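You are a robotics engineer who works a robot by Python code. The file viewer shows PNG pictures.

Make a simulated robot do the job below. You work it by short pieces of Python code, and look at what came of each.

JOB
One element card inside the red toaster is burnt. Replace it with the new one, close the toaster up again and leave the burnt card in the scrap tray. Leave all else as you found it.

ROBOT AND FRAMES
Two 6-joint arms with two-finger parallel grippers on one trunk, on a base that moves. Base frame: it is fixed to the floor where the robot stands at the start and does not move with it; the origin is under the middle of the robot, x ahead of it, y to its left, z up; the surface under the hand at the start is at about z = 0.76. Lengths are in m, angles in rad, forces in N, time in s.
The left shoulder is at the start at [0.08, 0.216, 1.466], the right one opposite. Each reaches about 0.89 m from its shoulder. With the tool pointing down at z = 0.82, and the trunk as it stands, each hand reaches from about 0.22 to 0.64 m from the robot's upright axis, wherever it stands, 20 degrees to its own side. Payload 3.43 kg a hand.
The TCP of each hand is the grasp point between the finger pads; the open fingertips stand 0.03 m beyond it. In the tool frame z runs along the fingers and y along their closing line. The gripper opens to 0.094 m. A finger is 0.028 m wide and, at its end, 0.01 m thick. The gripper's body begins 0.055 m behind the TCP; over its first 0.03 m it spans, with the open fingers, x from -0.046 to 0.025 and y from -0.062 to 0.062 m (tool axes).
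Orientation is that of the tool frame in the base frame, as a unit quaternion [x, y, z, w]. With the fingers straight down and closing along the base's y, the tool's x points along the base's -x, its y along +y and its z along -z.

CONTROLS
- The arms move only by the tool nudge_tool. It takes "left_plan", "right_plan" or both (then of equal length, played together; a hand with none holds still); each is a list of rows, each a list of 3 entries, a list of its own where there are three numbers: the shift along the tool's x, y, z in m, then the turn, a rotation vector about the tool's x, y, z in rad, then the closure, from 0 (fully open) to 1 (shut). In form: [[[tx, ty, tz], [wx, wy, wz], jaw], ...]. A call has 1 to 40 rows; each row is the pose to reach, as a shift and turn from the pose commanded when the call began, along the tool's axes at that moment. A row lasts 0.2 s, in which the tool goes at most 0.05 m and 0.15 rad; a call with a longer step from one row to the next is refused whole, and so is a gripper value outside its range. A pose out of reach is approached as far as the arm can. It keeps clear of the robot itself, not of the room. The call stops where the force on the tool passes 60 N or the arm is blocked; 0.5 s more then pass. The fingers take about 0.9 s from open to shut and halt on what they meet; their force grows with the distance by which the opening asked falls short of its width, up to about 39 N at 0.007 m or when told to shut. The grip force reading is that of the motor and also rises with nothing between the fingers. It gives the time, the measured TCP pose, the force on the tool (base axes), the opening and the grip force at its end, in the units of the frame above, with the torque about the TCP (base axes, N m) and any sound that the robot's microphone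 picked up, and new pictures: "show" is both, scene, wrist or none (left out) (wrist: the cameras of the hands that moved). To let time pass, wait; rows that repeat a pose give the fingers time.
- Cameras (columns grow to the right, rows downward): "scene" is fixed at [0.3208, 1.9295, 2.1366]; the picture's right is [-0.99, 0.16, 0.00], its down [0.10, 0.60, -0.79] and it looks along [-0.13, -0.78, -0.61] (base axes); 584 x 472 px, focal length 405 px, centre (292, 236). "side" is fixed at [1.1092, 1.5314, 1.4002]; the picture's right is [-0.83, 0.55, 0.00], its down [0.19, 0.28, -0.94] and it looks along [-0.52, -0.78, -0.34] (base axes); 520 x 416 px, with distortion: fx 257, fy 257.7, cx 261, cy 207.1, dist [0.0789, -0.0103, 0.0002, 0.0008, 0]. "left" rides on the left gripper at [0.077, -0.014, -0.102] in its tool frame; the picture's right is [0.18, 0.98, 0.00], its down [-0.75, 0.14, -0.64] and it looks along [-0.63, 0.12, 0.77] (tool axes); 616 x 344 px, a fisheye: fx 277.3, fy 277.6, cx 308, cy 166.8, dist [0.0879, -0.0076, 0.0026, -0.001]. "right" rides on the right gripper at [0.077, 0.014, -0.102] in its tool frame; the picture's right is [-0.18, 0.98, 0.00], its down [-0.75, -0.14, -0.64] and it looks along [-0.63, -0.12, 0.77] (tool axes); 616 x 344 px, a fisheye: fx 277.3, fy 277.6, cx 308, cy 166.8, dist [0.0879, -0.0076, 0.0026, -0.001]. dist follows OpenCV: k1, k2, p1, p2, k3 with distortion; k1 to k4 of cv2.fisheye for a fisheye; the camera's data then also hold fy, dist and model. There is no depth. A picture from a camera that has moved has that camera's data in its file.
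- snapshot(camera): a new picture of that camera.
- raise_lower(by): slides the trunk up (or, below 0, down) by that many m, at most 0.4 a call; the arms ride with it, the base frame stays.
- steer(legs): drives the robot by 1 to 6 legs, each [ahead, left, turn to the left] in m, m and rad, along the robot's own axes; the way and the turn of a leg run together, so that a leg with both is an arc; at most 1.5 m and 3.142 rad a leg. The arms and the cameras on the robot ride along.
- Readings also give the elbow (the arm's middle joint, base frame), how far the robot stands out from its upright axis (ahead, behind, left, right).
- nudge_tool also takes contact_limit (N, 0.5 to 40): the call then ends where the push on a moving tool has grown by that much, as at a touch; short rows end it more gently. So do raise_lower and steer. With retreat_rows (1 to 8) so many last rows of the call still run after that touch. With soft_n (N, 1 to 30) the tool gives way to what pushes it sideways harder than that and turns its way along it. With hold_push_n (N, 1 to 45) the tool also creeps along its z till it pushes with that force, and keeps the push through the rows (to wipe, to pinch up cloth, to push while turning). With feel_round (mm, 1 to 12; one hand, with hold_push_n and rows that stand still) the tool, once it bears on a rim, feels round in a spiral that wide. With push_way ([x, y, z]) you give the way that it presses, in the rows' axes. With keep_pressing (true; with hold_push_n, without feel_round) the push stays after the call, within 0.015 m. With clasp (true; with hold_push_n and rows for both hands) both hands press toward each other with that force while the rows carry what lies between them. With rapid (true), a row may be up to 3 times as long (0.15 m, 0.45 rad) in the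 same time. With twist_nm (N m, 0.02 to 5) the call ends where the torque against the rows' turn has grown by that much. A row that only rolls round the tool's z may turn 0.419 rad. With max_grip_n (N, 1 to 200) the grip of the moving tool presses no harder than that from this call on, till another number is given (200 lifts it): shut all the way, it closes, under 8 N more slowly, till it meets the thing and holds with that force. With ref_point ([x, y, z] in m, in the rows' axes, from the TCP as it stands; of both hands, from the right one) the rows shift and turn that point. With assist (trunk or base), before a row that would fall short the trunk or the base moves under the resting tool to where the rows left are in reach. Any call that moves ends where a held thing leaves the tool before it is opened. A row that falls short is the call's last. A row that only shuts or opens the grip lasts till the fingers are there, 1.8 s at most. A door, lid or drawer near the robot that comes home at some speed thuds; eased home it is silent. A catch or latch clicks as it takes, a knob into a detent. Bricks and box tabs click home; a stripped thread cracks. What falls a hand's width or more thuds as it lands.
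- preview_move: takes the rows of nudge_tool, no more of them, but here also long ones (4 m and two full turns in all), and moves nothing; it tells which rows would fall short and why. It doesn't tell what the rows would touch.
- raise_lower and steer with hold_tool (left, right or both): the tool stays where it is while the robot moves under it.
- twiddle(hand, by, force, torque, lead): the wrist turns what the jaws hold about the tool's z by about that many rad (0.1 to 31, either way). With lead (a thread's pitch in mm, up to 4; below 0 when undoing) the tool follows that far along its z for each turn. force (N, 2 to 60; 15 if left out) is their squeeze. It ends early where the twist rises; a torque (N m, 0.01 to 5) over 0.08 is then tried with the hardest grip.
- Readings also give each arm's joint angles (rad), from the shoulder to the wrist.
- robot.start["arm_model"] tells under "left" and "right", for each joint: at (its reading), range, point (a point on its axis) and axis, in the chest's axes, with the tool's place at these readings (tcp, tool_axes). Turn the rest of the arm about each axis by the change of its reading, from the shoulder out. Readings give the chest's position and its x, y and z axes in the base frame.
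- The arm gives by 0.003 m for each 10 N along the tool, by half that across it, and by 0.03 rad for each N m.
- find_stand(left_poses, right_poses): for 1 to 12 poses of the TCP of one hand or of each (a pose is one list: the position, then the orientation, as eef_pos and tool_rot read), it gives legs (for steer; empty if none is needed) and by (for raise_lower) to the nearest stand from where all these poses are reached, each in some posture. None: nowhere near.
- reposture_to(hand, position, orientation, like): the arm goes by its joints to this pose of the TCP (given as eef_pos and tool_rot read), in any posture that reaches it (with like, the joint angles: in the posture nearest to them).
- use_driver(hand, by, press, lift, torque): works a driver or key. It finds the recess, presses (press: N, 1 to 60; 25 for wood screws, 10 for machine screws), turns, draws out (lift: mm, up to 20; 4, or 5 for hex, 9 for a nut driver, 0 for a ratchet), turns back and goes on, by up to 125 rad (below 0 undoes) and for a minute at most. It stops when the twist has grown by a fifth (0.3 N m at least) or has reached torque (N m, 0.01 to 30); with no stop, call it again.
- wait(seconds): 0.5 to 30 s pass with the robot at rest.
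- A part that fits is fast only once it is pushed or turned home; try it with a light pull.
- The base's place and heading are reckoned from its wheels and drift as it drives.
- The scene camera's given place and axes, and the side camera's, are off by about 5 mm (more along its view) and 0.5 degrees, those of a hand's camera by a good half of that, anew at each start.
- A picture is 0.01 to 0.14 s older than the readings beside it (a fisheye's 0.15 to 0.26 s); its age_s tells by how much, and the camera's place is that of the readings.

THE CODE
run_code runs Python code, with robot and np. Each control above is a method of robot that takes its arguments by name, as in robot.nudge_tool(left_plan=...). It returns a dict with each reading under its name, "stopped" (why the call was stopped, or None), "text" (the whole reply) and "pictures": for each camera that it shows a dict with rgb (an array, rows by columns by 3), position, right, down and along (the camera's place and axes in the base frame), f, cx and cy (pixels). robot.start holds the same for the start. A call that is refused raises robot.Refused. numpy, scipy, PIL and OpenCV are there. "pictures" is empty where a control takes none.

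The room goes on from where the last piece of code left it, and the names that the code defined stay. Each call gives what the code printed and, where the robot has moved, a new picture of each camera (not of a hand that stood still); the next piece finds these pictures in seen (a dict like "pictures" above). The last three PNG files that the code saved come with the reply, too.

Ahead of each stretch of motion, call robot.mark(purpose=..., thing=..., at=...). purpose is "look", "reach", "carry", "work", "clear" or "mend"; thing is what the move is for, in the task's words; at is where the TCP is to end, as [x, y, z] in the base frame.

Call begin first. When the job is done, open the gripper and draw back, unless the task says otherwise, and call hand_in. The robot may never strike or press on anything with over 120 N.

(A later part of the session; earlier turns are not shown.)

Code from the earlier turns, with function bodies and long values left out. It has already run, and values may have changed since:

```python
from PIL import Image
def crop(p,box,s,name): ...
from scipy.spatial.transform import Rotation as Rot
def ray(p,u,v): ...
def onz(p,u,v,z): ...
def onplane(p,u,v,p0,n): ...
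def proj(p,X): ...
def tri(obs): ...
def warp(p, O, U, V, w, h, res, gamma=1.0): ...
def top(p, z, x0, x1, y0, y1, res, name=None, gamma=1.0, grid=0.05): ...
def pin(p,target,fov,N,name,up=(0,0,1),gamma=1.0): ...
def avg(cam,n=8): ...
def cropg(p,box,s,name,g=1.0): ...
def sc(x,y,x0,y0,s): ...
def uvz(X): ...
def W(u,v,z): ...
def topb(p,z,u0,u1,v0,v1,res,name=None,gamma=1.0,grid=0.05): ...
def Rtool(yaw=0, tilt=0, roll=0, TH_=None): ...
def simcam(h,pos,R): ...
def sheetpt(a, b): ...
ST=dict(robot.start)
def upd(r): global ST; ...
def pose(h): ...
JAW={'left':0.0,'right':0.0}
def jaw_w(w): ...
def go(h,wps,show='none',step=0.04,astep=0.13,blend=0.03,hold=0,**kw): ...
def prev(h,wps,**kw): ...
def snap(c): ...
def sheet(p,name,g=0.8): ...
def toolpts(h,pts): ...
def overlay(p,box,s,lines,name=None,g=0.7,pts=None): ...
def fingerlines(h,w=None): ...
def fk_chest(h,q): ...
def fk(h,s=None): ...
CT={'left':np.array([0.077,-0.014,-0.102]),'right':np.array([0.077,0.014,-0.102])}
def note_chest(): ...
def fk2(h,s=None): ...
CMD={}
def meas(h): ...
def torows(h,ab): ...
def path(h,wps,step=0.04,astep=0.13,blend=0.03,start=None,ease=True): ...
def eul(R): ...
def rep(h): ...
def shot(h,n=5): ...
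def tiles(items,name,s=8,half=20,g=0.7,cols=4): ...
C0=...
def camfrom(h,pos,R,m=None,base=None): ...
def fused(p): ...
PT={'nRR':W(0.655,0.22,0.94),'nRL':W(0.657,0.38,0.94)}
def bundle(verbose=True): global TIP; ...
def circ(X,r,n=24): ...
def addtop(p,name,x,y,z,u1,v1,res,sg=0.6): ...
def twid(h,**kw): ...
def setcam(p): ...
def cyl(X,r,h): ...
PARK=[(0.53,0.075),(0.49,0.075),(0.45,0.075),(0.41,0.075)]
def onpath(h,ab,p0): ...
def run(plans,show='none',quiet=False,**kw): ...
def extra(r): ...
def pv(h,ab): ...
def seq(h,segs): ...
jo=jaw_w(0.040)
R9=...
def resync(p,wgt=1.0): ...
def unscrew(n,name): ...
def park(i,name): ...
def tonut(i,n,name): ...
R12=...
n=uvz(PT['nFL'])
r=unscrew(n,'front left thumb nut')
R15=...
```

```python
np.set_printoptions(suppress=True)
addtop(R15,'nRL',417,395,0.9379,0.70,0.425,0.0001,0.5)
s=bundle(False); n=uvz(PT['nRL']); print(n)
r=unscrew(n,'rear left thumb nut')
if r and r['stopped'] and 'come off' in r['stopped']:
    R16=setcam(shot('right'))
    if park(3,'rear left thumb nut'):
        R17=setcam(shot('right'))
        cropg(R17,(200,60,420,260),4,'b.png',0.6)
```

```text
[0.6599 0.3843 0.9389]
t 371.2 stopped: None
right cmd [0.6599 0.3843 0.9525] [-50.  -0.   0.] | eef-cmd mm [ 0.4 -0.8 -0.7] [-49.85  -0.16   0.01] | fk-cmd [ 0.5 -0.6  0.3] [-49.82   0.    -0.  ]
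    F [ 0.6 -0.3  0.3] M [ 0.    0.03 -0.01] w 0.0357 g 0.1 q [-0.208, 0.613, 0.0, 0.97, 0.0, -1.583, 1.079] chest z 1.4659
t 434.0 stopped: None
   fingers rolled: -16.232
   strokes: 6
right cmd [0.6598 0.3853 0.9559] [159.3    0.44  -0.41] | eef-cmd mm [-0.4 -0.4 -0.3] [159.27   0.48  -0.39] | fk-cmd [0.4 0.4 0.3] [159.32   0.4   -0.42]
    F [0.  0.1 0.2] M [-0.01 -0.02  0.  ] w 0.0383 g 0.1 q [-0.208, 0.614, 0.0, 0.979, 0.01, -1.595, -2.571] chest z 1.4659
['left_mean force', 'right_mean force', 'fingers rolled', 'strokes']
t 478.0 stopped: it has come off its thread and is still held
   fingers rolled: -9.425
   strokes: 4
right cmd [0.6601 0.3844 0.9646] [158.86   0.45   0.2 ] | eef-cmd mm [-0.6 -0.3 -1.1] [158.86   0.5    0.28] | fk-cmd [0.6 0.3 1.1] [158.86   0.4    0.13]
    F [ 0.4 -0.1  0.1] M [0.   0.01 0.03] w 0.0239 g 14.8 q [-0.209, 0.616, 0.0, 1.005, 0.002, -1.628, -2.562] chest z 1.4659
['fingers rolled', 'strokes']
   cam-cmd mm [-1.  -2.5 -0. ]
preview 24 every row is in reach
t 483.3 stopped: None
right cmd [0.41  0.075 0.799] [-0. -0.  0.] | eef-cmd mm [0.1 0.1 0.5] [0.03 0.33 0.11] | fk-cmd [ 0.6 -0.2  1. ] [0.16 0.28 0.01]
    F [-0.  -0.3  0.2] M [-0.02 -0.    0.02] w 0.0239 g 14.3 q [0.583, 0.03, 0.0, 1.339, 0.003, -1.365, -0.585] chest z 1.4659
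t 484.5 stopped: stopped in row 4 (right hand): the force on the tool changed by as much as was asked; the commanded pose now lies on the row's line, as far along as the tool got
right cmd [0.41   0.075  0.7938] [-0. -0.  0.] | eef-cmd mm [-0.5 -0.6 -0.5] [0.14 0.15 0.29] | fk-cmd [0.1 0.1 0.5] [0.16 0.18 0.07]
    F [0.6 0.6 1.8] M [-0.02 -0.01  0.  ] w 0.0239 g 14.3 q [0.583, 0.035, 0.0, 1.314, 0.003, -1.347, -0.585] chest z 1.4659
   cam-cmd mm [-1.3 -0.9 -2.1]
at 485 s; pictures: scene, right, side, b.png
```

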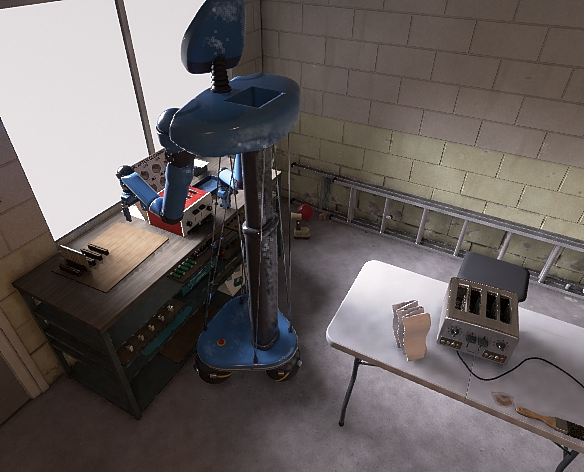

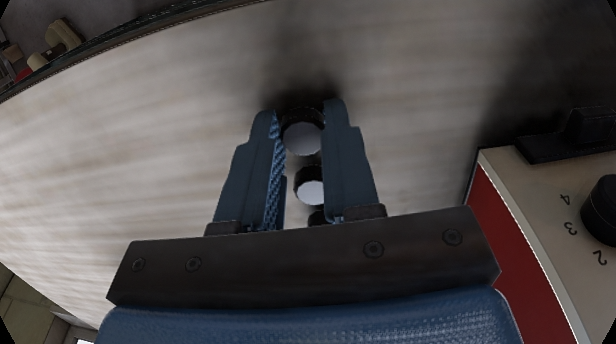

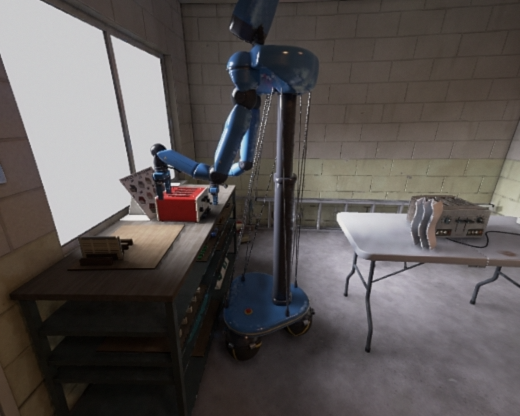

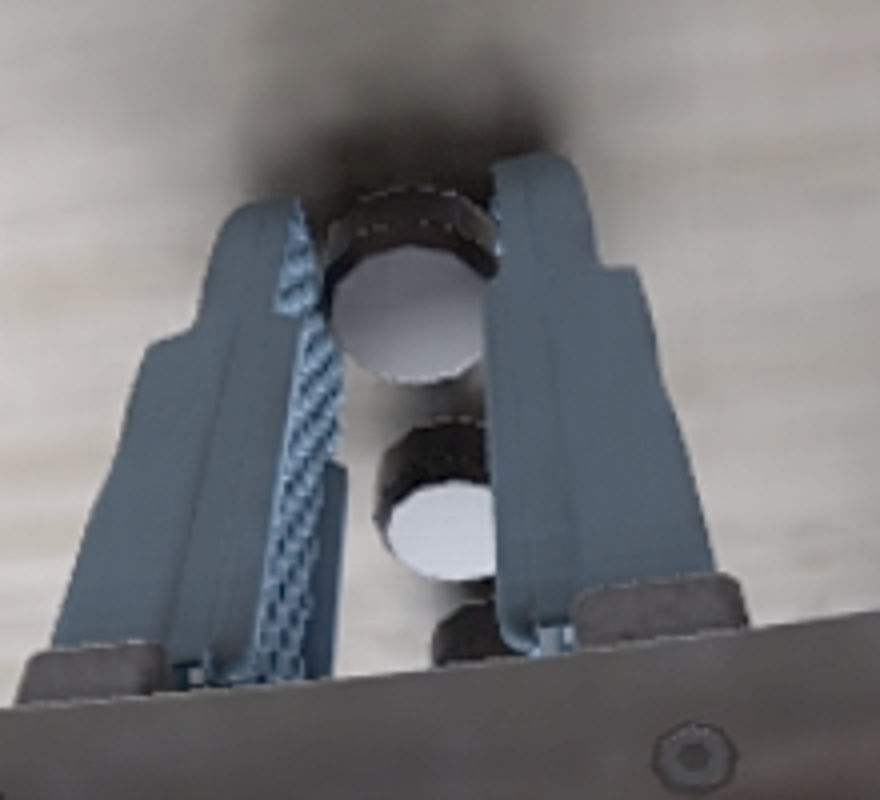

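```python
TY=-0.7
c=CMD['right']; abr=[(c[0],c[1],jo)]
abr+=path('right',[(W(*PARK[3],0.85),Rtool(0,0),jo),(W(0.45,0.05,0.975),Rtool(40,0),jo)],start=abr[-1])
abl=path('left',[(W(0.555,0.33,1.0),Rtool(TY,20),jaw_w(0.04)),(W(0.561,0.3043,0.98),Rtool(TY,20),jaw_w(0.036))],step=0.035); abl.append(abl[-1])
pv('right',abr); pv('left',abl)
test=abl+path('left',[(W(0.561,0.3043,0.9355),Rtool(TY,20),1),(W(0.561,0.3043,1.11),None,1),(W(0.555,0.635,1.11),None,1),(W(0.555,0.635,0.93),None,1)],start=abl[-1],step=0.045)
pv('left',test)
```

```text
preview 9 every row is in reach
preview 12 every row is in reach
preview 30 every row is in reach
at 485 s; pictures: scene, side
```

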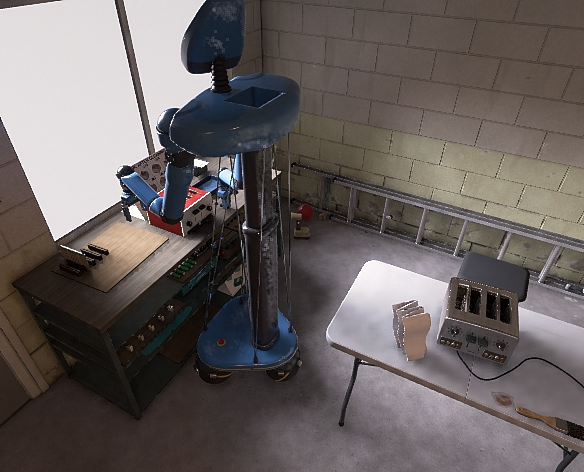

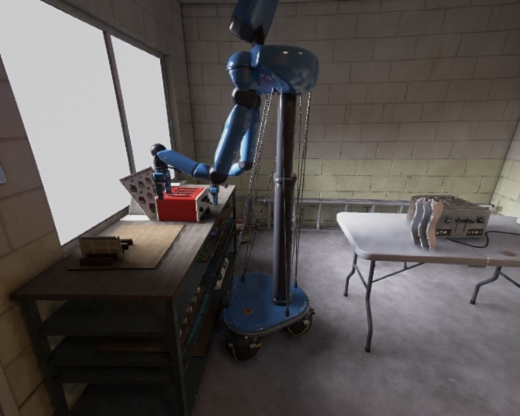

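```python
robot.mark(purpose='reach',thing='toaster cover, by its middle rib',at=W(0.561,0.3043,0.936).tolist())
run({'left':abl,'right':abr})
L3=shot('left'); resync(L3,0.7); setcam(L3); R18=shot('right'); resync(R18,0.7); setcam(R18)
topb(L3,0.9233,0.42,0.72,0.14,0.46,0.0003,'a.png',0.8,0.02)
topb(R18,0.9233,0.42,0.72,0.14,0.46,0.0003,'b.png',0.8,0.02)
```

```text
t 487.6 stopped: None
left cmd [0.561  0.3043 0.98  ] [-0.7 20.  -0. ] | eef-cmd mm [-0.7 -1.8 -0.1] [-0.64 19.84 -0.14] | fk-cmd [ 0.5 -0.6  1.2] [-0.65 20.02 -0.18]
    F [0.4 0.3 0.2] M [-0.01 -0.05  0.01] w 0.0412 g 0.0 q [-0.81, 0.564, 0.0, 1.105, -0.248, -1.422, 0.803] chest z 1.4659
right cmd [0.45  0.05  0.975] [40. -0.  0.] | eef-cmd mm [-1.1 -0.3 -2.3] [39.82  0.11 -0.12] | fk-cmd [-0.5  0.8 -0.2] [39.94  0.17 -0.19]
    F [ 0.6 -0.3 -0.2] M [0.01 0.01 0.  ] w 0.0402 g 0.1 q [0.579, 0.133, 0.0, 1.768, 0.002, -1.897, -1.274] chest z 1.4659
   cam-cmd mm [-0.3 -1.9  0.1]
resync [-0.  -1.3  0.6]
   cam-cmd mm [-2.5 -0.5 -2.3]
resync [-1.1  0.2 -1.2]
at 488 s; pictures: scene, right, left, side, a.png, b.png
```

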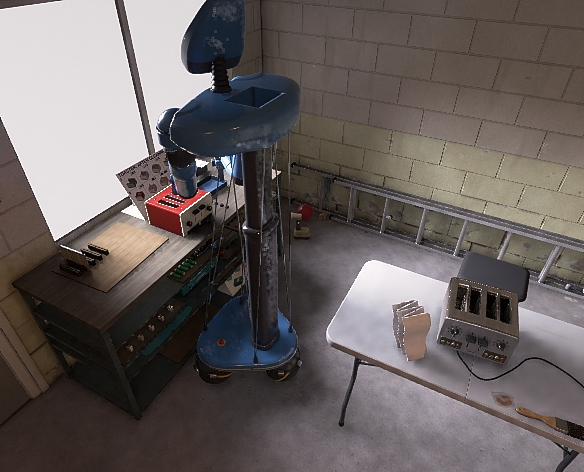

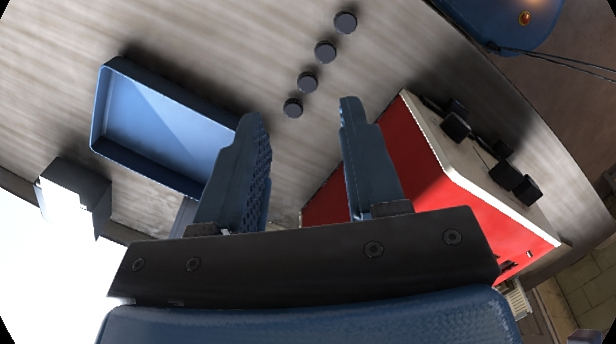

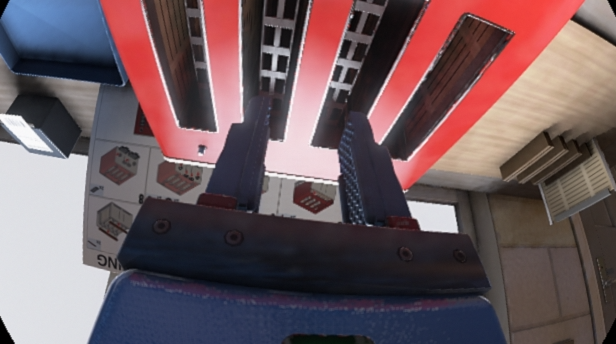

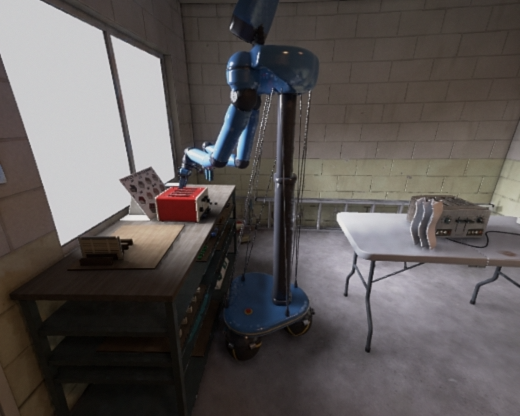

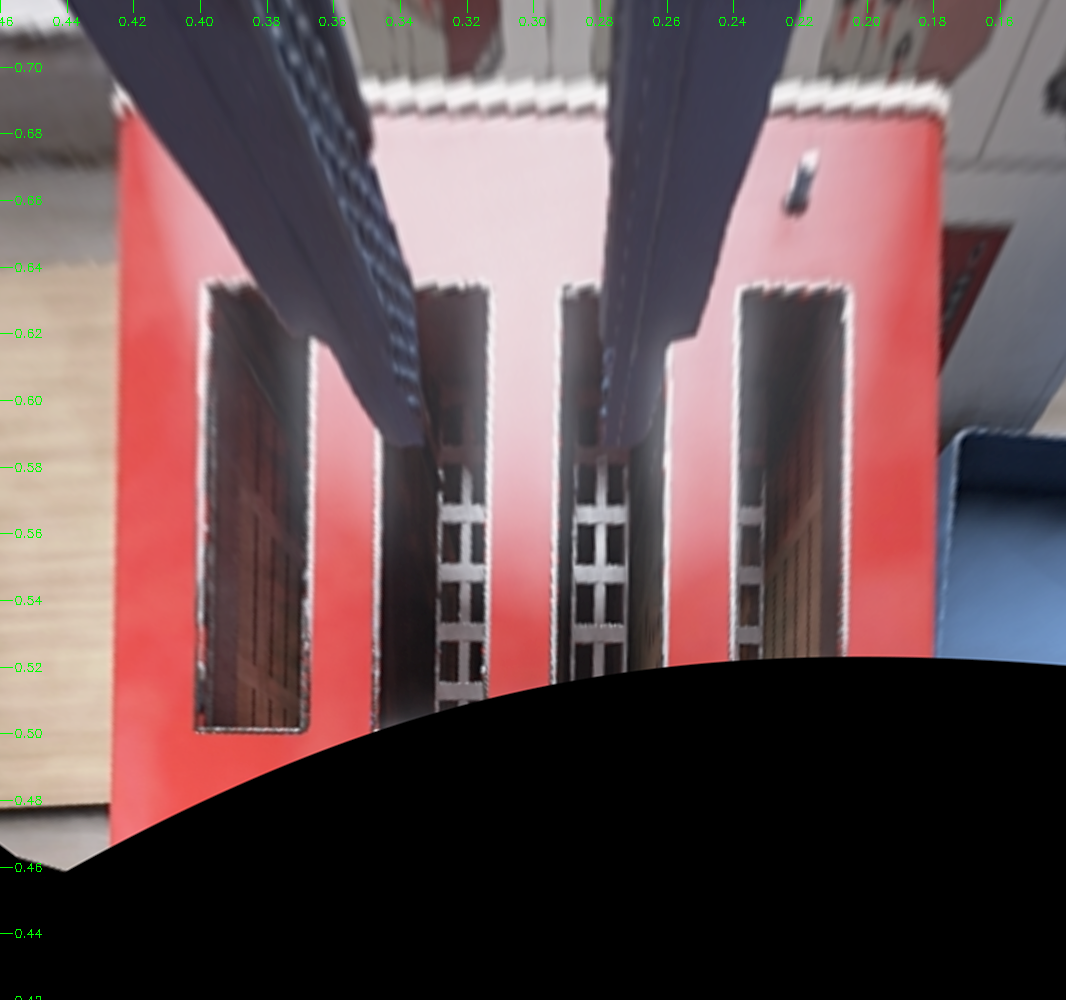

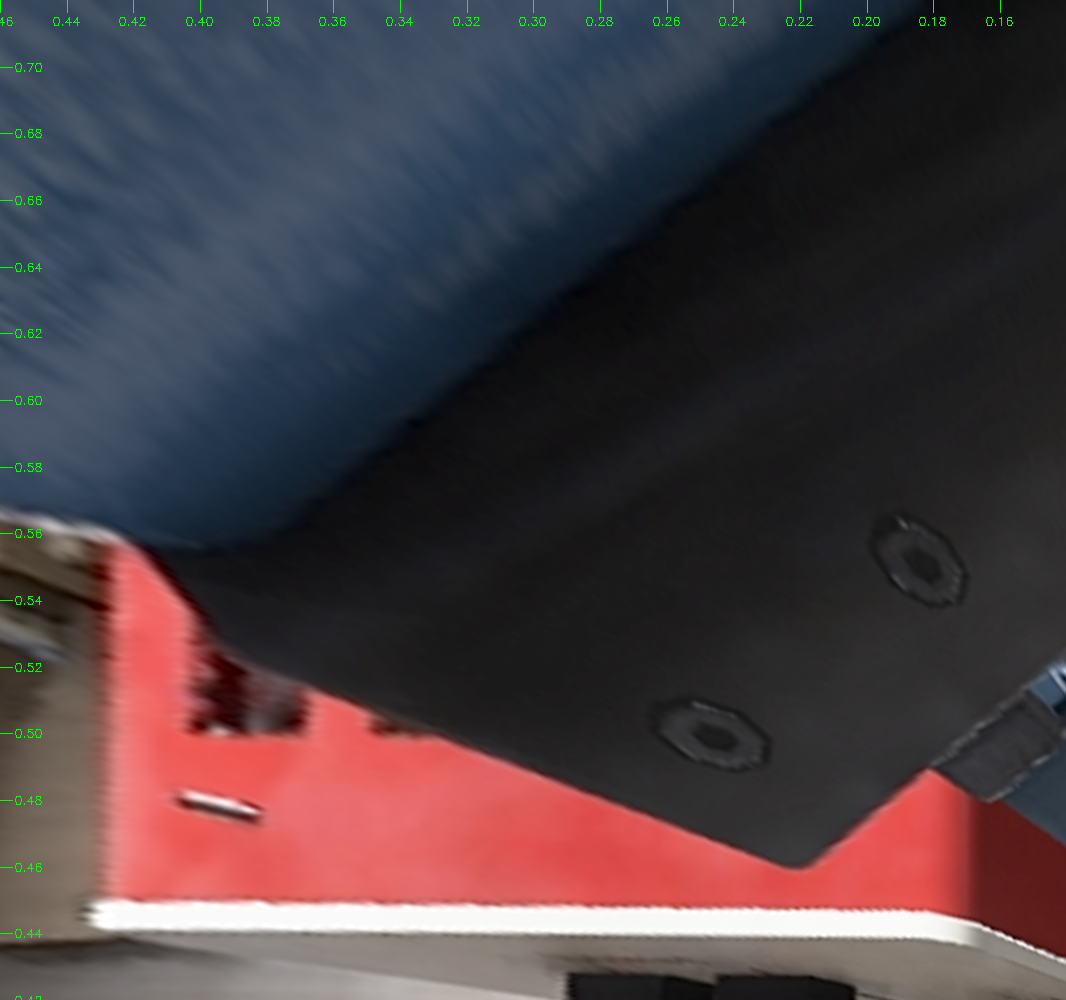

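```python
for n_,(x,y) in dict(s4RL=(735,285),s4RR=(854,286),s3RL=(559,283),s2RR=(495,282),s1RL=(200,281),s1FL=(193,735),s1FR=(310,735)).items(): addtop(L3,n_,x,y,0.9233,0.72,0.46,0.0003,0.7)
s=bundle()
a=topb(L3,PT['s1RL'][2],0.50,0.64,0.25,0.36,0.0002,None,0.8,0.01)
b=topb(R12,PT['s1RL'][2],0.44,0.58,0.25,0.43,0.0002,None,0.8,0.01)
Image.fromarray(np.hstack([a[:699],b[:699]])).save('a.png')
topb(R18,0.7795,0.36,0.58,0.0,0.15,0.00025,'b.png',0.6,0.01)
```

```text
cost 15.1 n 228 tip [0.0135 0.0251]
left [ 1.5  0.9 -1.8  0.8 -1.1  3.3]
right [-1.2  2.8  2.8  1.9 -2.1  1.7]
nFL [0.4751 0.3862 0.9389] [0.6 0.8 1.6]
nFR [0.4722 0.2243 0.9389] [0.6 0.7 1.6]
nRL [0.6602 0.3839 0.9388] [0.4 0.5 1.6]
nRR [0.6578 0.2224 0.9389] [0.4 0.6 1.6]
s1FL [0.499  0.4032 0.9237] [0.9 0.9 1.5]
s1FR [0.499  0.3678 0.9237] [0.8 0.7 1.5]
s1RL [0.6361 0.4018 0.9236] [0.6 0.6 1.5]
s1RR [0.6358 0.3658 0.9238] [0.6 0.6 1.5]
s2RL [0.6354 0.3479 0.9238] [0.6 0.6 1.5]
s2RR [0.6351 0.3122 0.9238] [0.5 0.5 1.5]
s3FL [0.4969 0.2951 0.9237] [0.6 0.6 1.5]
s3FR [0.4967 0.2602 0.9237] [0.6 0.7 1.5]
s3RL [0.635  0.2935 0.9237] [0.5 0.5 1.5]
s3RR [0.6346 0.2583 0.9237] [0.4 0.5 1.5]
s4FR [0.4959 0.2061 0.9237] [0.7 0.9 1.5]
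s4RL [0.6343 0.24   0.9237] [0.4 0.5 1.5]
s4RR [0.6339 0.2044 0.9237] [0.5 0.6 1.5]
big []
at 488 s; pictures: a.png, b.png
```

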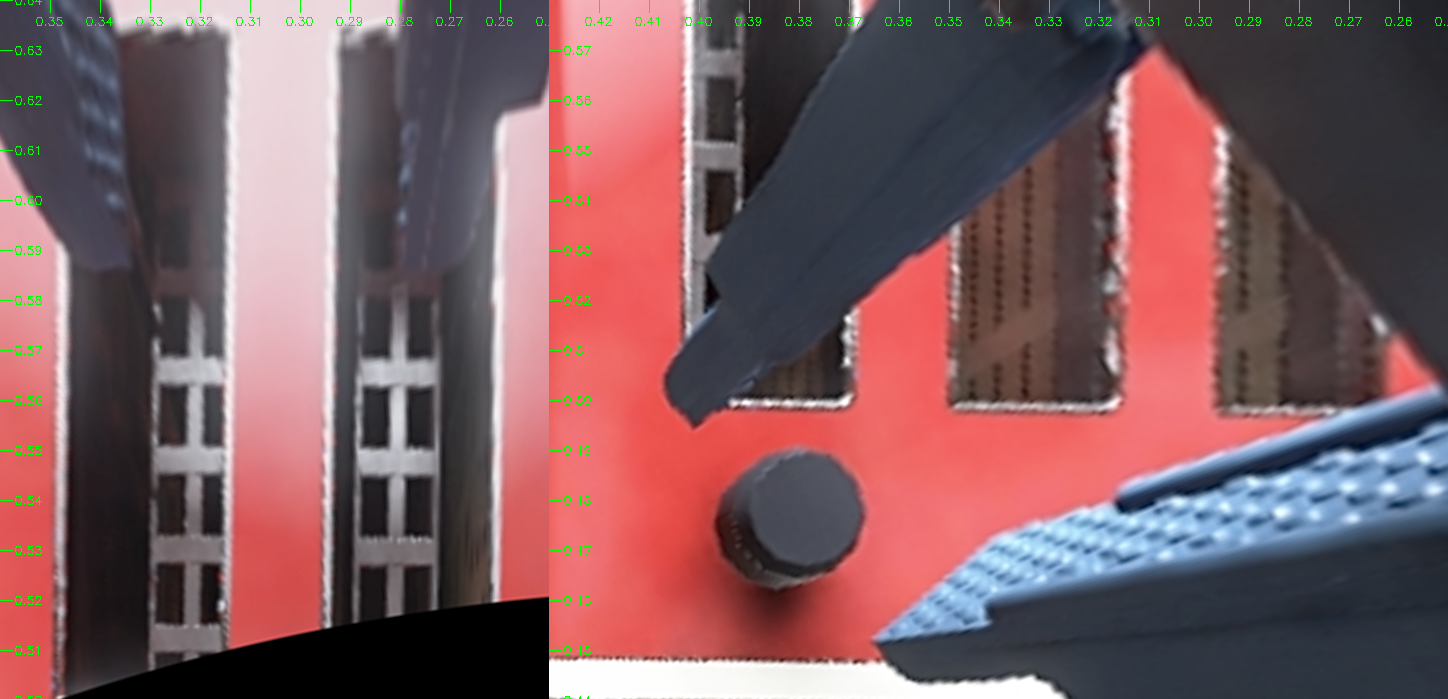

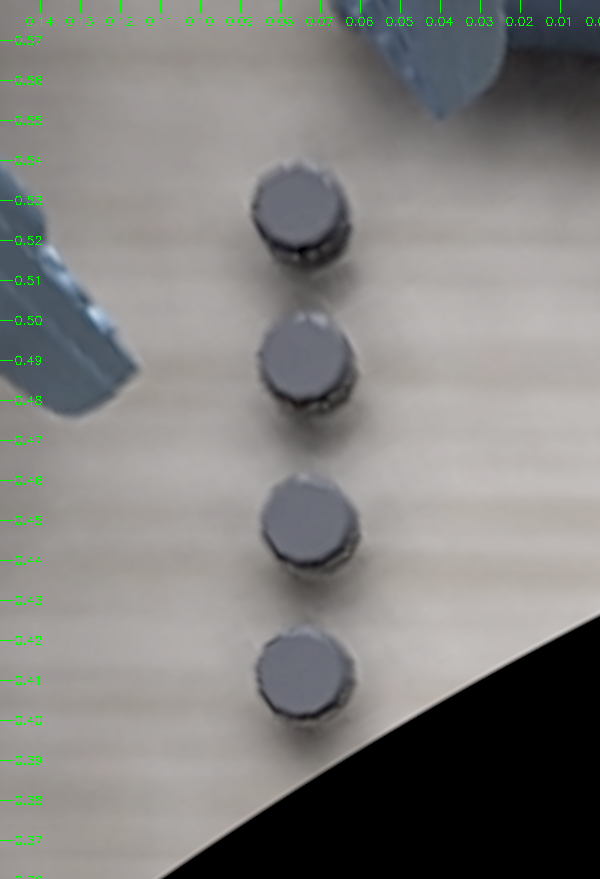

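```python
GC=W(0.5615,0.304,0.935); RC=Rtool(TY,20)
go('left',[(W(0.5615,0.304,0.965),RC,jaw_w(0.034)),(GC,RC,jaw_w(0.034))],step=0.012,contact_limit=6)
if not ST['stopped']:
    L4=setcam(shot('left'))
    run({'left':[(GC,RC,1.0)]},max_grip_n=200)
    L5=setcam(shot('left'))
    Image.fromarray(np.vstack([cropg(L4,(150,0,470,230),3,None,0.8),cropg(L5,(150,0,470,230),3,None,0.8)])).save('a.png')
```

```text
t 489.8 stopped: None
left cmd [0.5615 0.304  0.935 ] [-0.7 20.  -0. ] | eef-cmd mm [ 0.2 -2.2  0.8] [-0.64 19.84 -0.14] | fk-cmd [0.5 1.  0.4] [-0.72 19.91  0.02]
    F [-0.5 -0.1 -0.5] M [-0.01 -0.01 -0.01] w 0.0342 g 0.0 q [-0.808, 0.581, 0.0, 0.932, -0.257, -1.274, 0.84] chest z 1.4659
   cam-cmd mm [ 0.2 -0.3  1.7]
t 490.6 stopped: None
left cmd [0.5615 0.304  0.935 ] [-0.7 20.  -0. ] | eef-cmd mm [ 0.4 -2.   0.4] [-0.64 19.84 -0.14] | fk-cmd [ 1.7 -0.3  1.7] [-0.64 20.02 -0.13]
    F [ 0.4 -0.1  0.1] M [0.   0.   0.04] w 0.0197 g 38.1 q [-0.808, 0.585, 0.0, 0.929, -0.257, -1.272, 0.841] chest z 1.4659
   cam-cmd mm [ 0.5 -0.2  1.3]
at 491 s; pictures: scene, left, side, a.png
```

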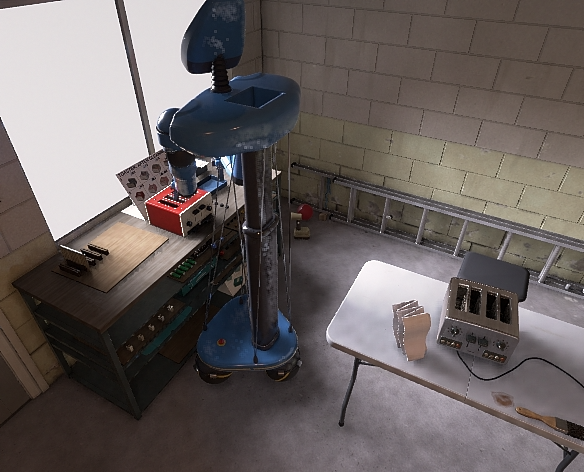

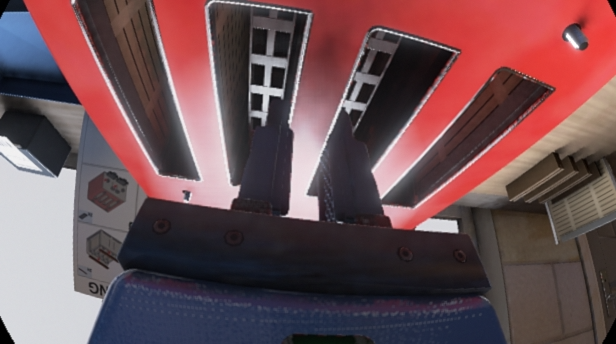

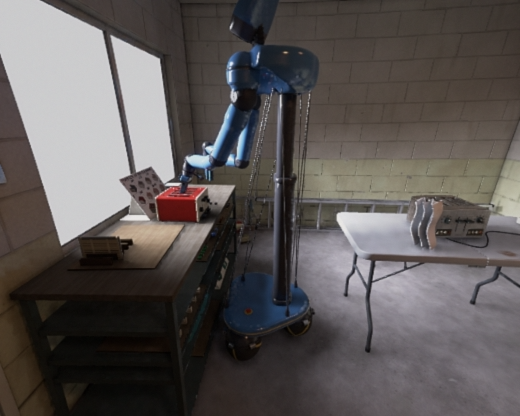

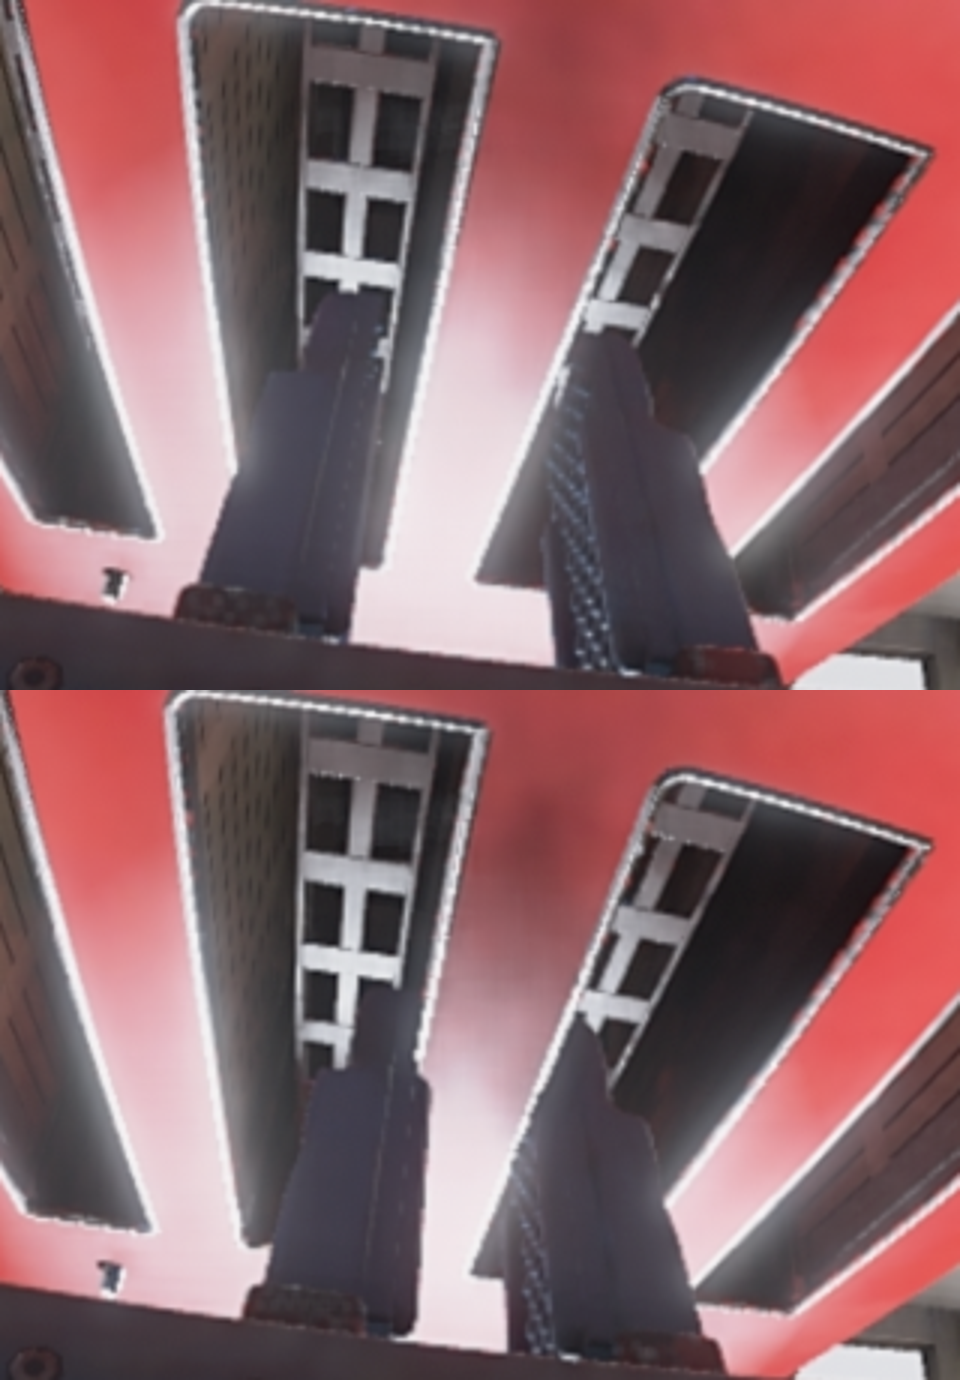

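```python
robot.mark(purpose='carry',thing='toaster cover, up off the toaster',at=(GC+[0,0,0.18]).tolist())
go('left',[(GC+[0,0,0.025],RC,1)],step=0.006,contact_limit=18)
F=np.array(ST['left_ft_force'])
if not ST['stopped'] and np.hypot(F[0],F[1])<4 and abs(F[2])<12:
    L6=setcam(shot('left'))
    go('left',[(GC+[0,0,0.18],RC,1)],step=0.02,hold=1)
    L7=setcam(shot('left')); D1=avg('side',5); R19=setcam(shot('right'))
    cropg(D1,(130,130,240,240),8,'a.png',0.7)
```

```text
t 492.8 stopped: None
left cmd [0.5615 0.304  0.96  ] [-0.7 20.  -0. ] | eef-cmd mm [ 0.2 -0.4  0.3] [-0.66 19.81 -0.02] | fk-cmd [-0.2  0.1  0.8] [-0.7  19.87  0.  ]
    F [-0.1  1.3 -5.2] M [ 0.07  0.01 -0.04] w 0.0197 g 39.9 q [-0.81, 0.569, 0.0, 1.033, -0.251, -1.361, 0.819] chest z 1.4659
   cam-cmd mm [ 0.2 -0.7  1. ]
t 494.9 stopped: None
left cmd [0.5615 0.304  1.115 ] [-0.7 20.   0. ] | eef-cmd mm [-2.1 -1.7  0. ] [-0.63 19.74 -0.17] | fk-cmd [-0.7  0.   0.8] [-0.71 19.79 -0.05]
    F [ 0.4 -0.2 -5.5] M [-0.02 -0.03  0.02] w 0.0197 g 38.9 q [-0.81, 0.637, 0.0, 1.408, -0.25, -1.791, 0.71] chest z 1.4658
   cam-cmd mm [ 0.8 -1.1  1.9]
   cam-cmd mm [-1.2 -0.7 -1.8]
at 495 s; pictures: scene, left, side, a.png
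```

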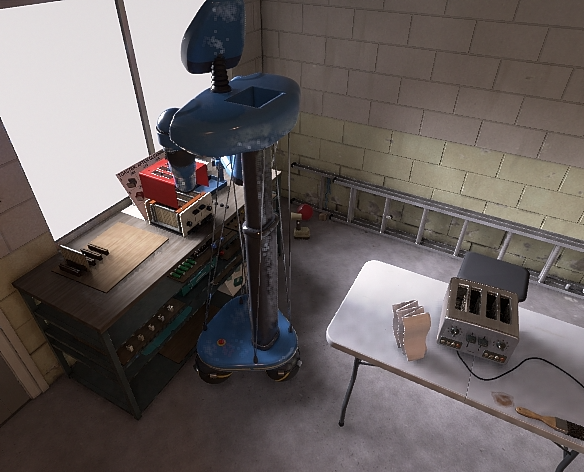

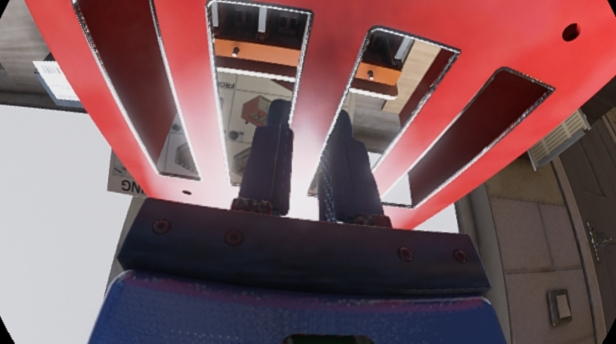

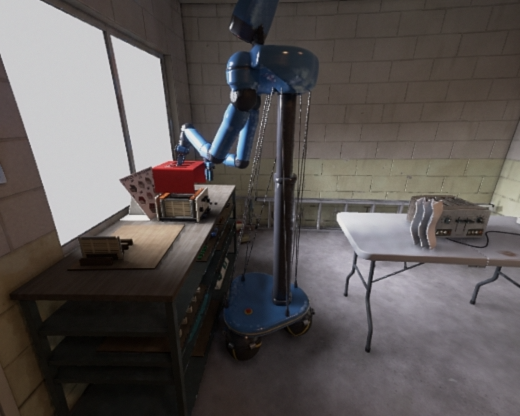

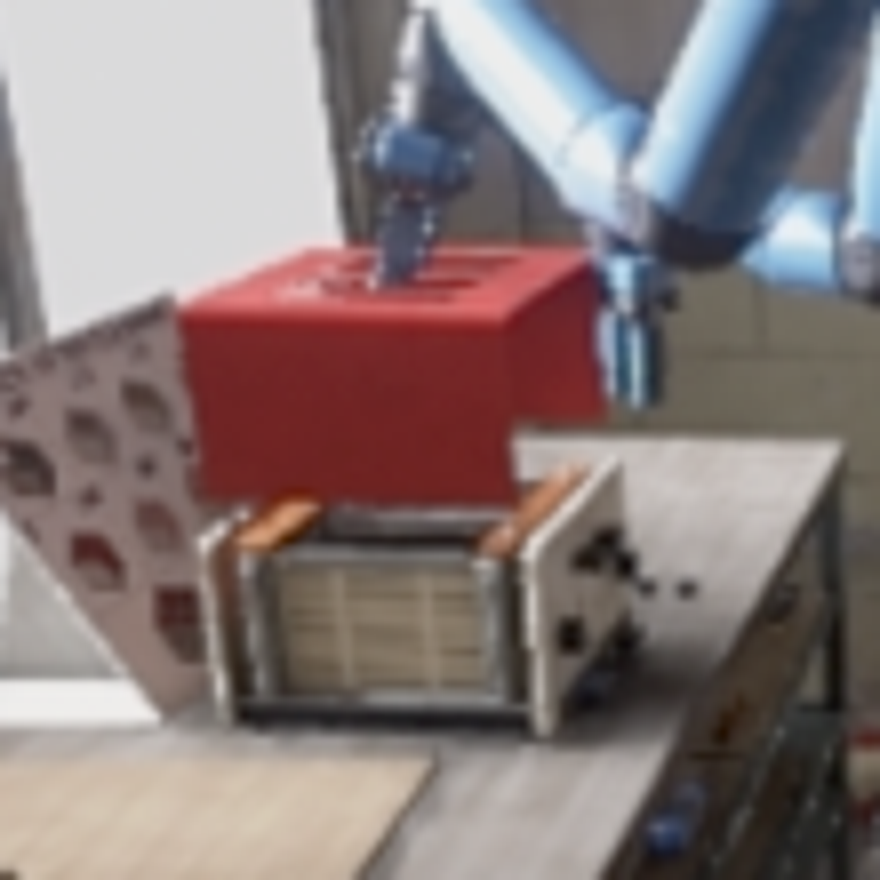

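```python
PC=W(0.55,0.64,0.93)
robot.mark(purpose='carry',thing='toaster cover to the board',at=PC.tolist())
go('left',[(W(0.555,0.625,1.115),RC,1),(W(0.55,0.64,1.06),RC,1),(W(0.55,0.64,0.952),RC,1)],step=0.03,blend=0.025)
if not ST['stopped']:
    go('left',[(W(0.55,0.64,0.905),RC,1)],step=0.005,contact_limit=4)
    L8=setcam(shot('left')); D2=avg('side',5)
    cropg(D2,(60,150,220,290),6,'a.png',0.7)
```

```text
t 499.0 stopped: None
left cmd [0.55  0.64  0.952] [-0.7 20.  -0. ] | eef-cmd mm [-0.4 -1.1 -0.8] [-0.64 19.84 -0.14] | fk-cmd [ 0.6 -0.4  0.4] [-0.74 19.88 -0.13]
    F [-0.1  0.  -4.5] M [ 0.01 -0.01  0.01] w 0.0197 g 39.1 q [-0.159, 0.044, 0.0, 1.766, -0.047, -1.466, 0.141] chest z 1.4662
t 500.8 stopped: stopped in row 7 (left hand): the force on the tool changed by as much as was asked; the commanded pose now lies on the row's line, as far along as the tool got
left cmd [0.55  0.64  0.932] [-0.7 20.   0. ] | eef-cmd mm [0.4 0.  0.8] [-0.63 19.74 -0.17] | fk-cmd [ 0.3 -0.9 -0.8] [-0.68 19.96 -0.11]
    F [ 0.4  0.3 -4.4] M [ 0.05 -0.17  0.03] w 0.0197 g 39.3 q [-0.161, 0.038, 0.0, 1.712, -0.049, -1.405, 0.147] chest z 1.4644
   cam-cmd mm [ 0.  -0.7  0.5]
at 501 s; pictures: scene, left, side, a.png
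```

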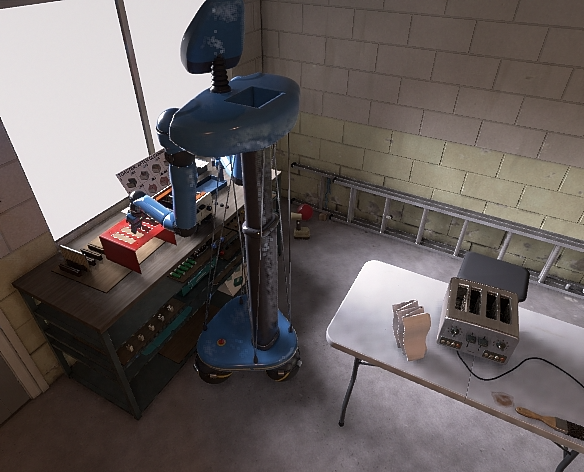

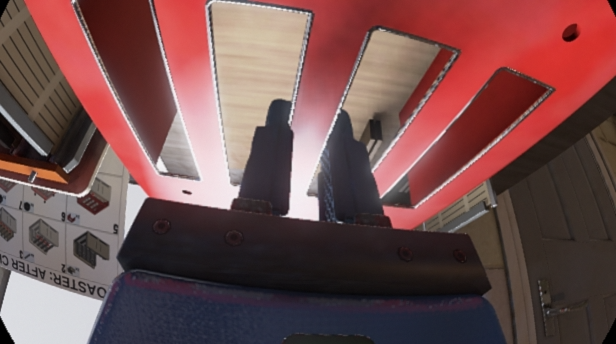

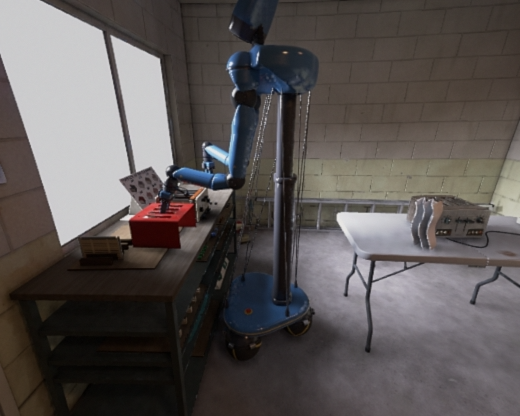

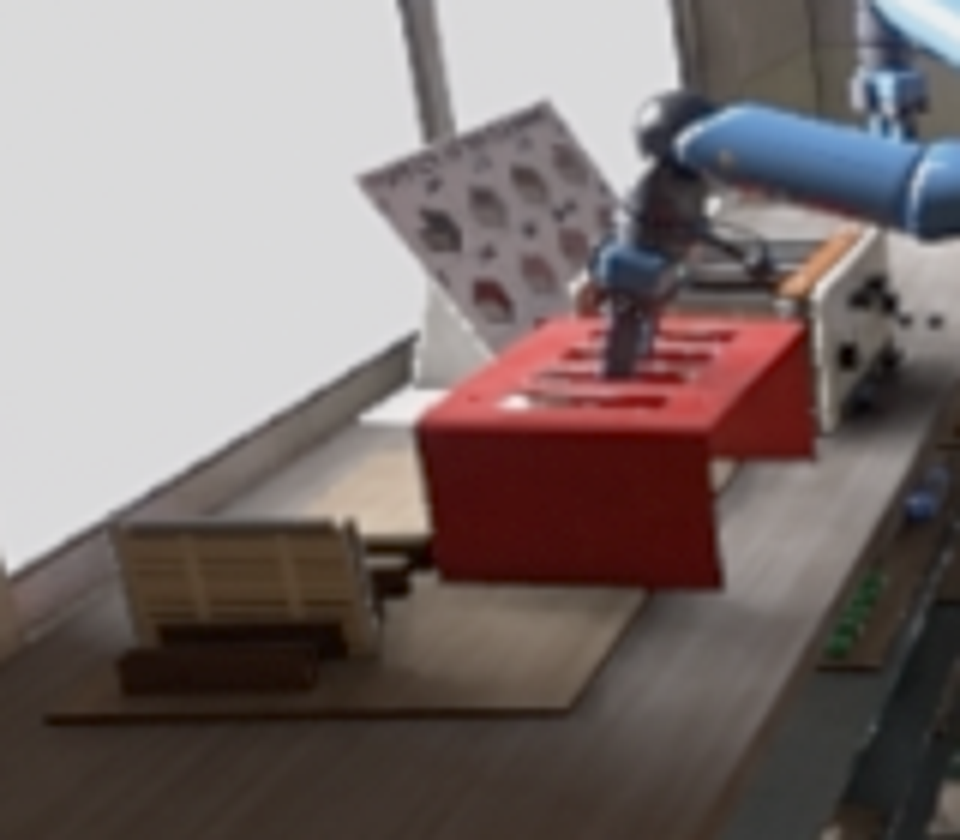

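```python
PC=W(0.55,0.64,0.931); jc=jaw_w(0.036)
robot.mark(purpose='clear',thing='toaster cover',at=W(0.55,0.64,1.0).tolist())
run({'left':[(PC,RC,1.0),(PC,RC,jc),(PC,RC,jc),(PC,RC,jc)]},quiet=True); rep('left')
abl=path('left',[(W(0.55,0.64,1.0),RC,jc)],step=0.025)
abr=path('right',[(W(0.49,0.13,1.005),Rtool(65,0),jaw_w(0.06)),(W(0.55,0.24,1.015),Rtool(90+TY,0),jaw_w(0.07))]); abr.append(abr[-1])
if pv('right',abr) and ST['left_gripper_width']>0.03:
    robot.mark(purpose='reach',thing='front bar over the element cards',at=W(0.49,0.304,0.94).tolist())
    run({'left':abl,'right':abr})
    R20=shot('right'); resync(R20,0.7); setcam(R20); L9=setcam(shot('left'))
    topb(R20,0.915,0.42,0.72,0.14,0.46,0.0003,'a.png',0.8,0.02)
    cropg(R20,(0,0,616,260),2.5,'b.png',0.7)
```

```text
left cmd [0.55  0.64  0.931] [-0.7 20.  -0. ] | eef-cmd mm [-0.6 -1.1 -0.5] [-0.64 19.84 -0.14] | fk-cmd [-0.2 -0.  -1.8] [-0.72 19.73 -0.03]
    F [ 0.3 -0.7 -0.7] M [ 0.    0.01 -0.01] w 0.0357 g 0.1 q [-0.159, 0.038, 0.0, 1.703, -0.049, -1.4, 0.145] chest z 1.4655
preview 9 every row is in reach
t 504.7 stopped: None
left cmd [0.55 0.64 1.  ] [-0.7 20.  -0. ] | eef-cmd mm [-0.  -1.2 -1. ] [-0.63 19.74 -0.17] | fk-cmd [ 1.3 -1.4 -0.7] [-0.74 19.88 -0.16]
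    F [ 0.1 -0.2 -0.5] M [0.   0.   0.03] w 0.0357 g 0.0 q [-0.161, 0.072, 0.0, 1.885, -0.047, -1.613, 0.136] chest z 1.4655
right cmd [0.55  0.24  1.015] [89.3 -0.   0. ] | eef-cmd mm [-1.1  1.1 -0.5] [88.96 -0.05 -0.36] | fk-cmd [-0.7  1.   0. ] [89.18 -0.02 -0.34]
    F [-0.3 -0.7 -0.5] M [ 0.01 -0.01  0.  ] w 0.0701 g 0.0 q [0.063, 0.257, 0.0, 1.733, 0.0, -1.984, -1.618] chest z 1.4655
   cam-cmd mm [-3.3 -0.7 -1.3]
resync [-1.3  0.6 -0.4]
   cam-cmd mm [ 0.7 -1.3 -1.3]
at 505 s; pictures: scene, right, left, side, a.png, b.png
```

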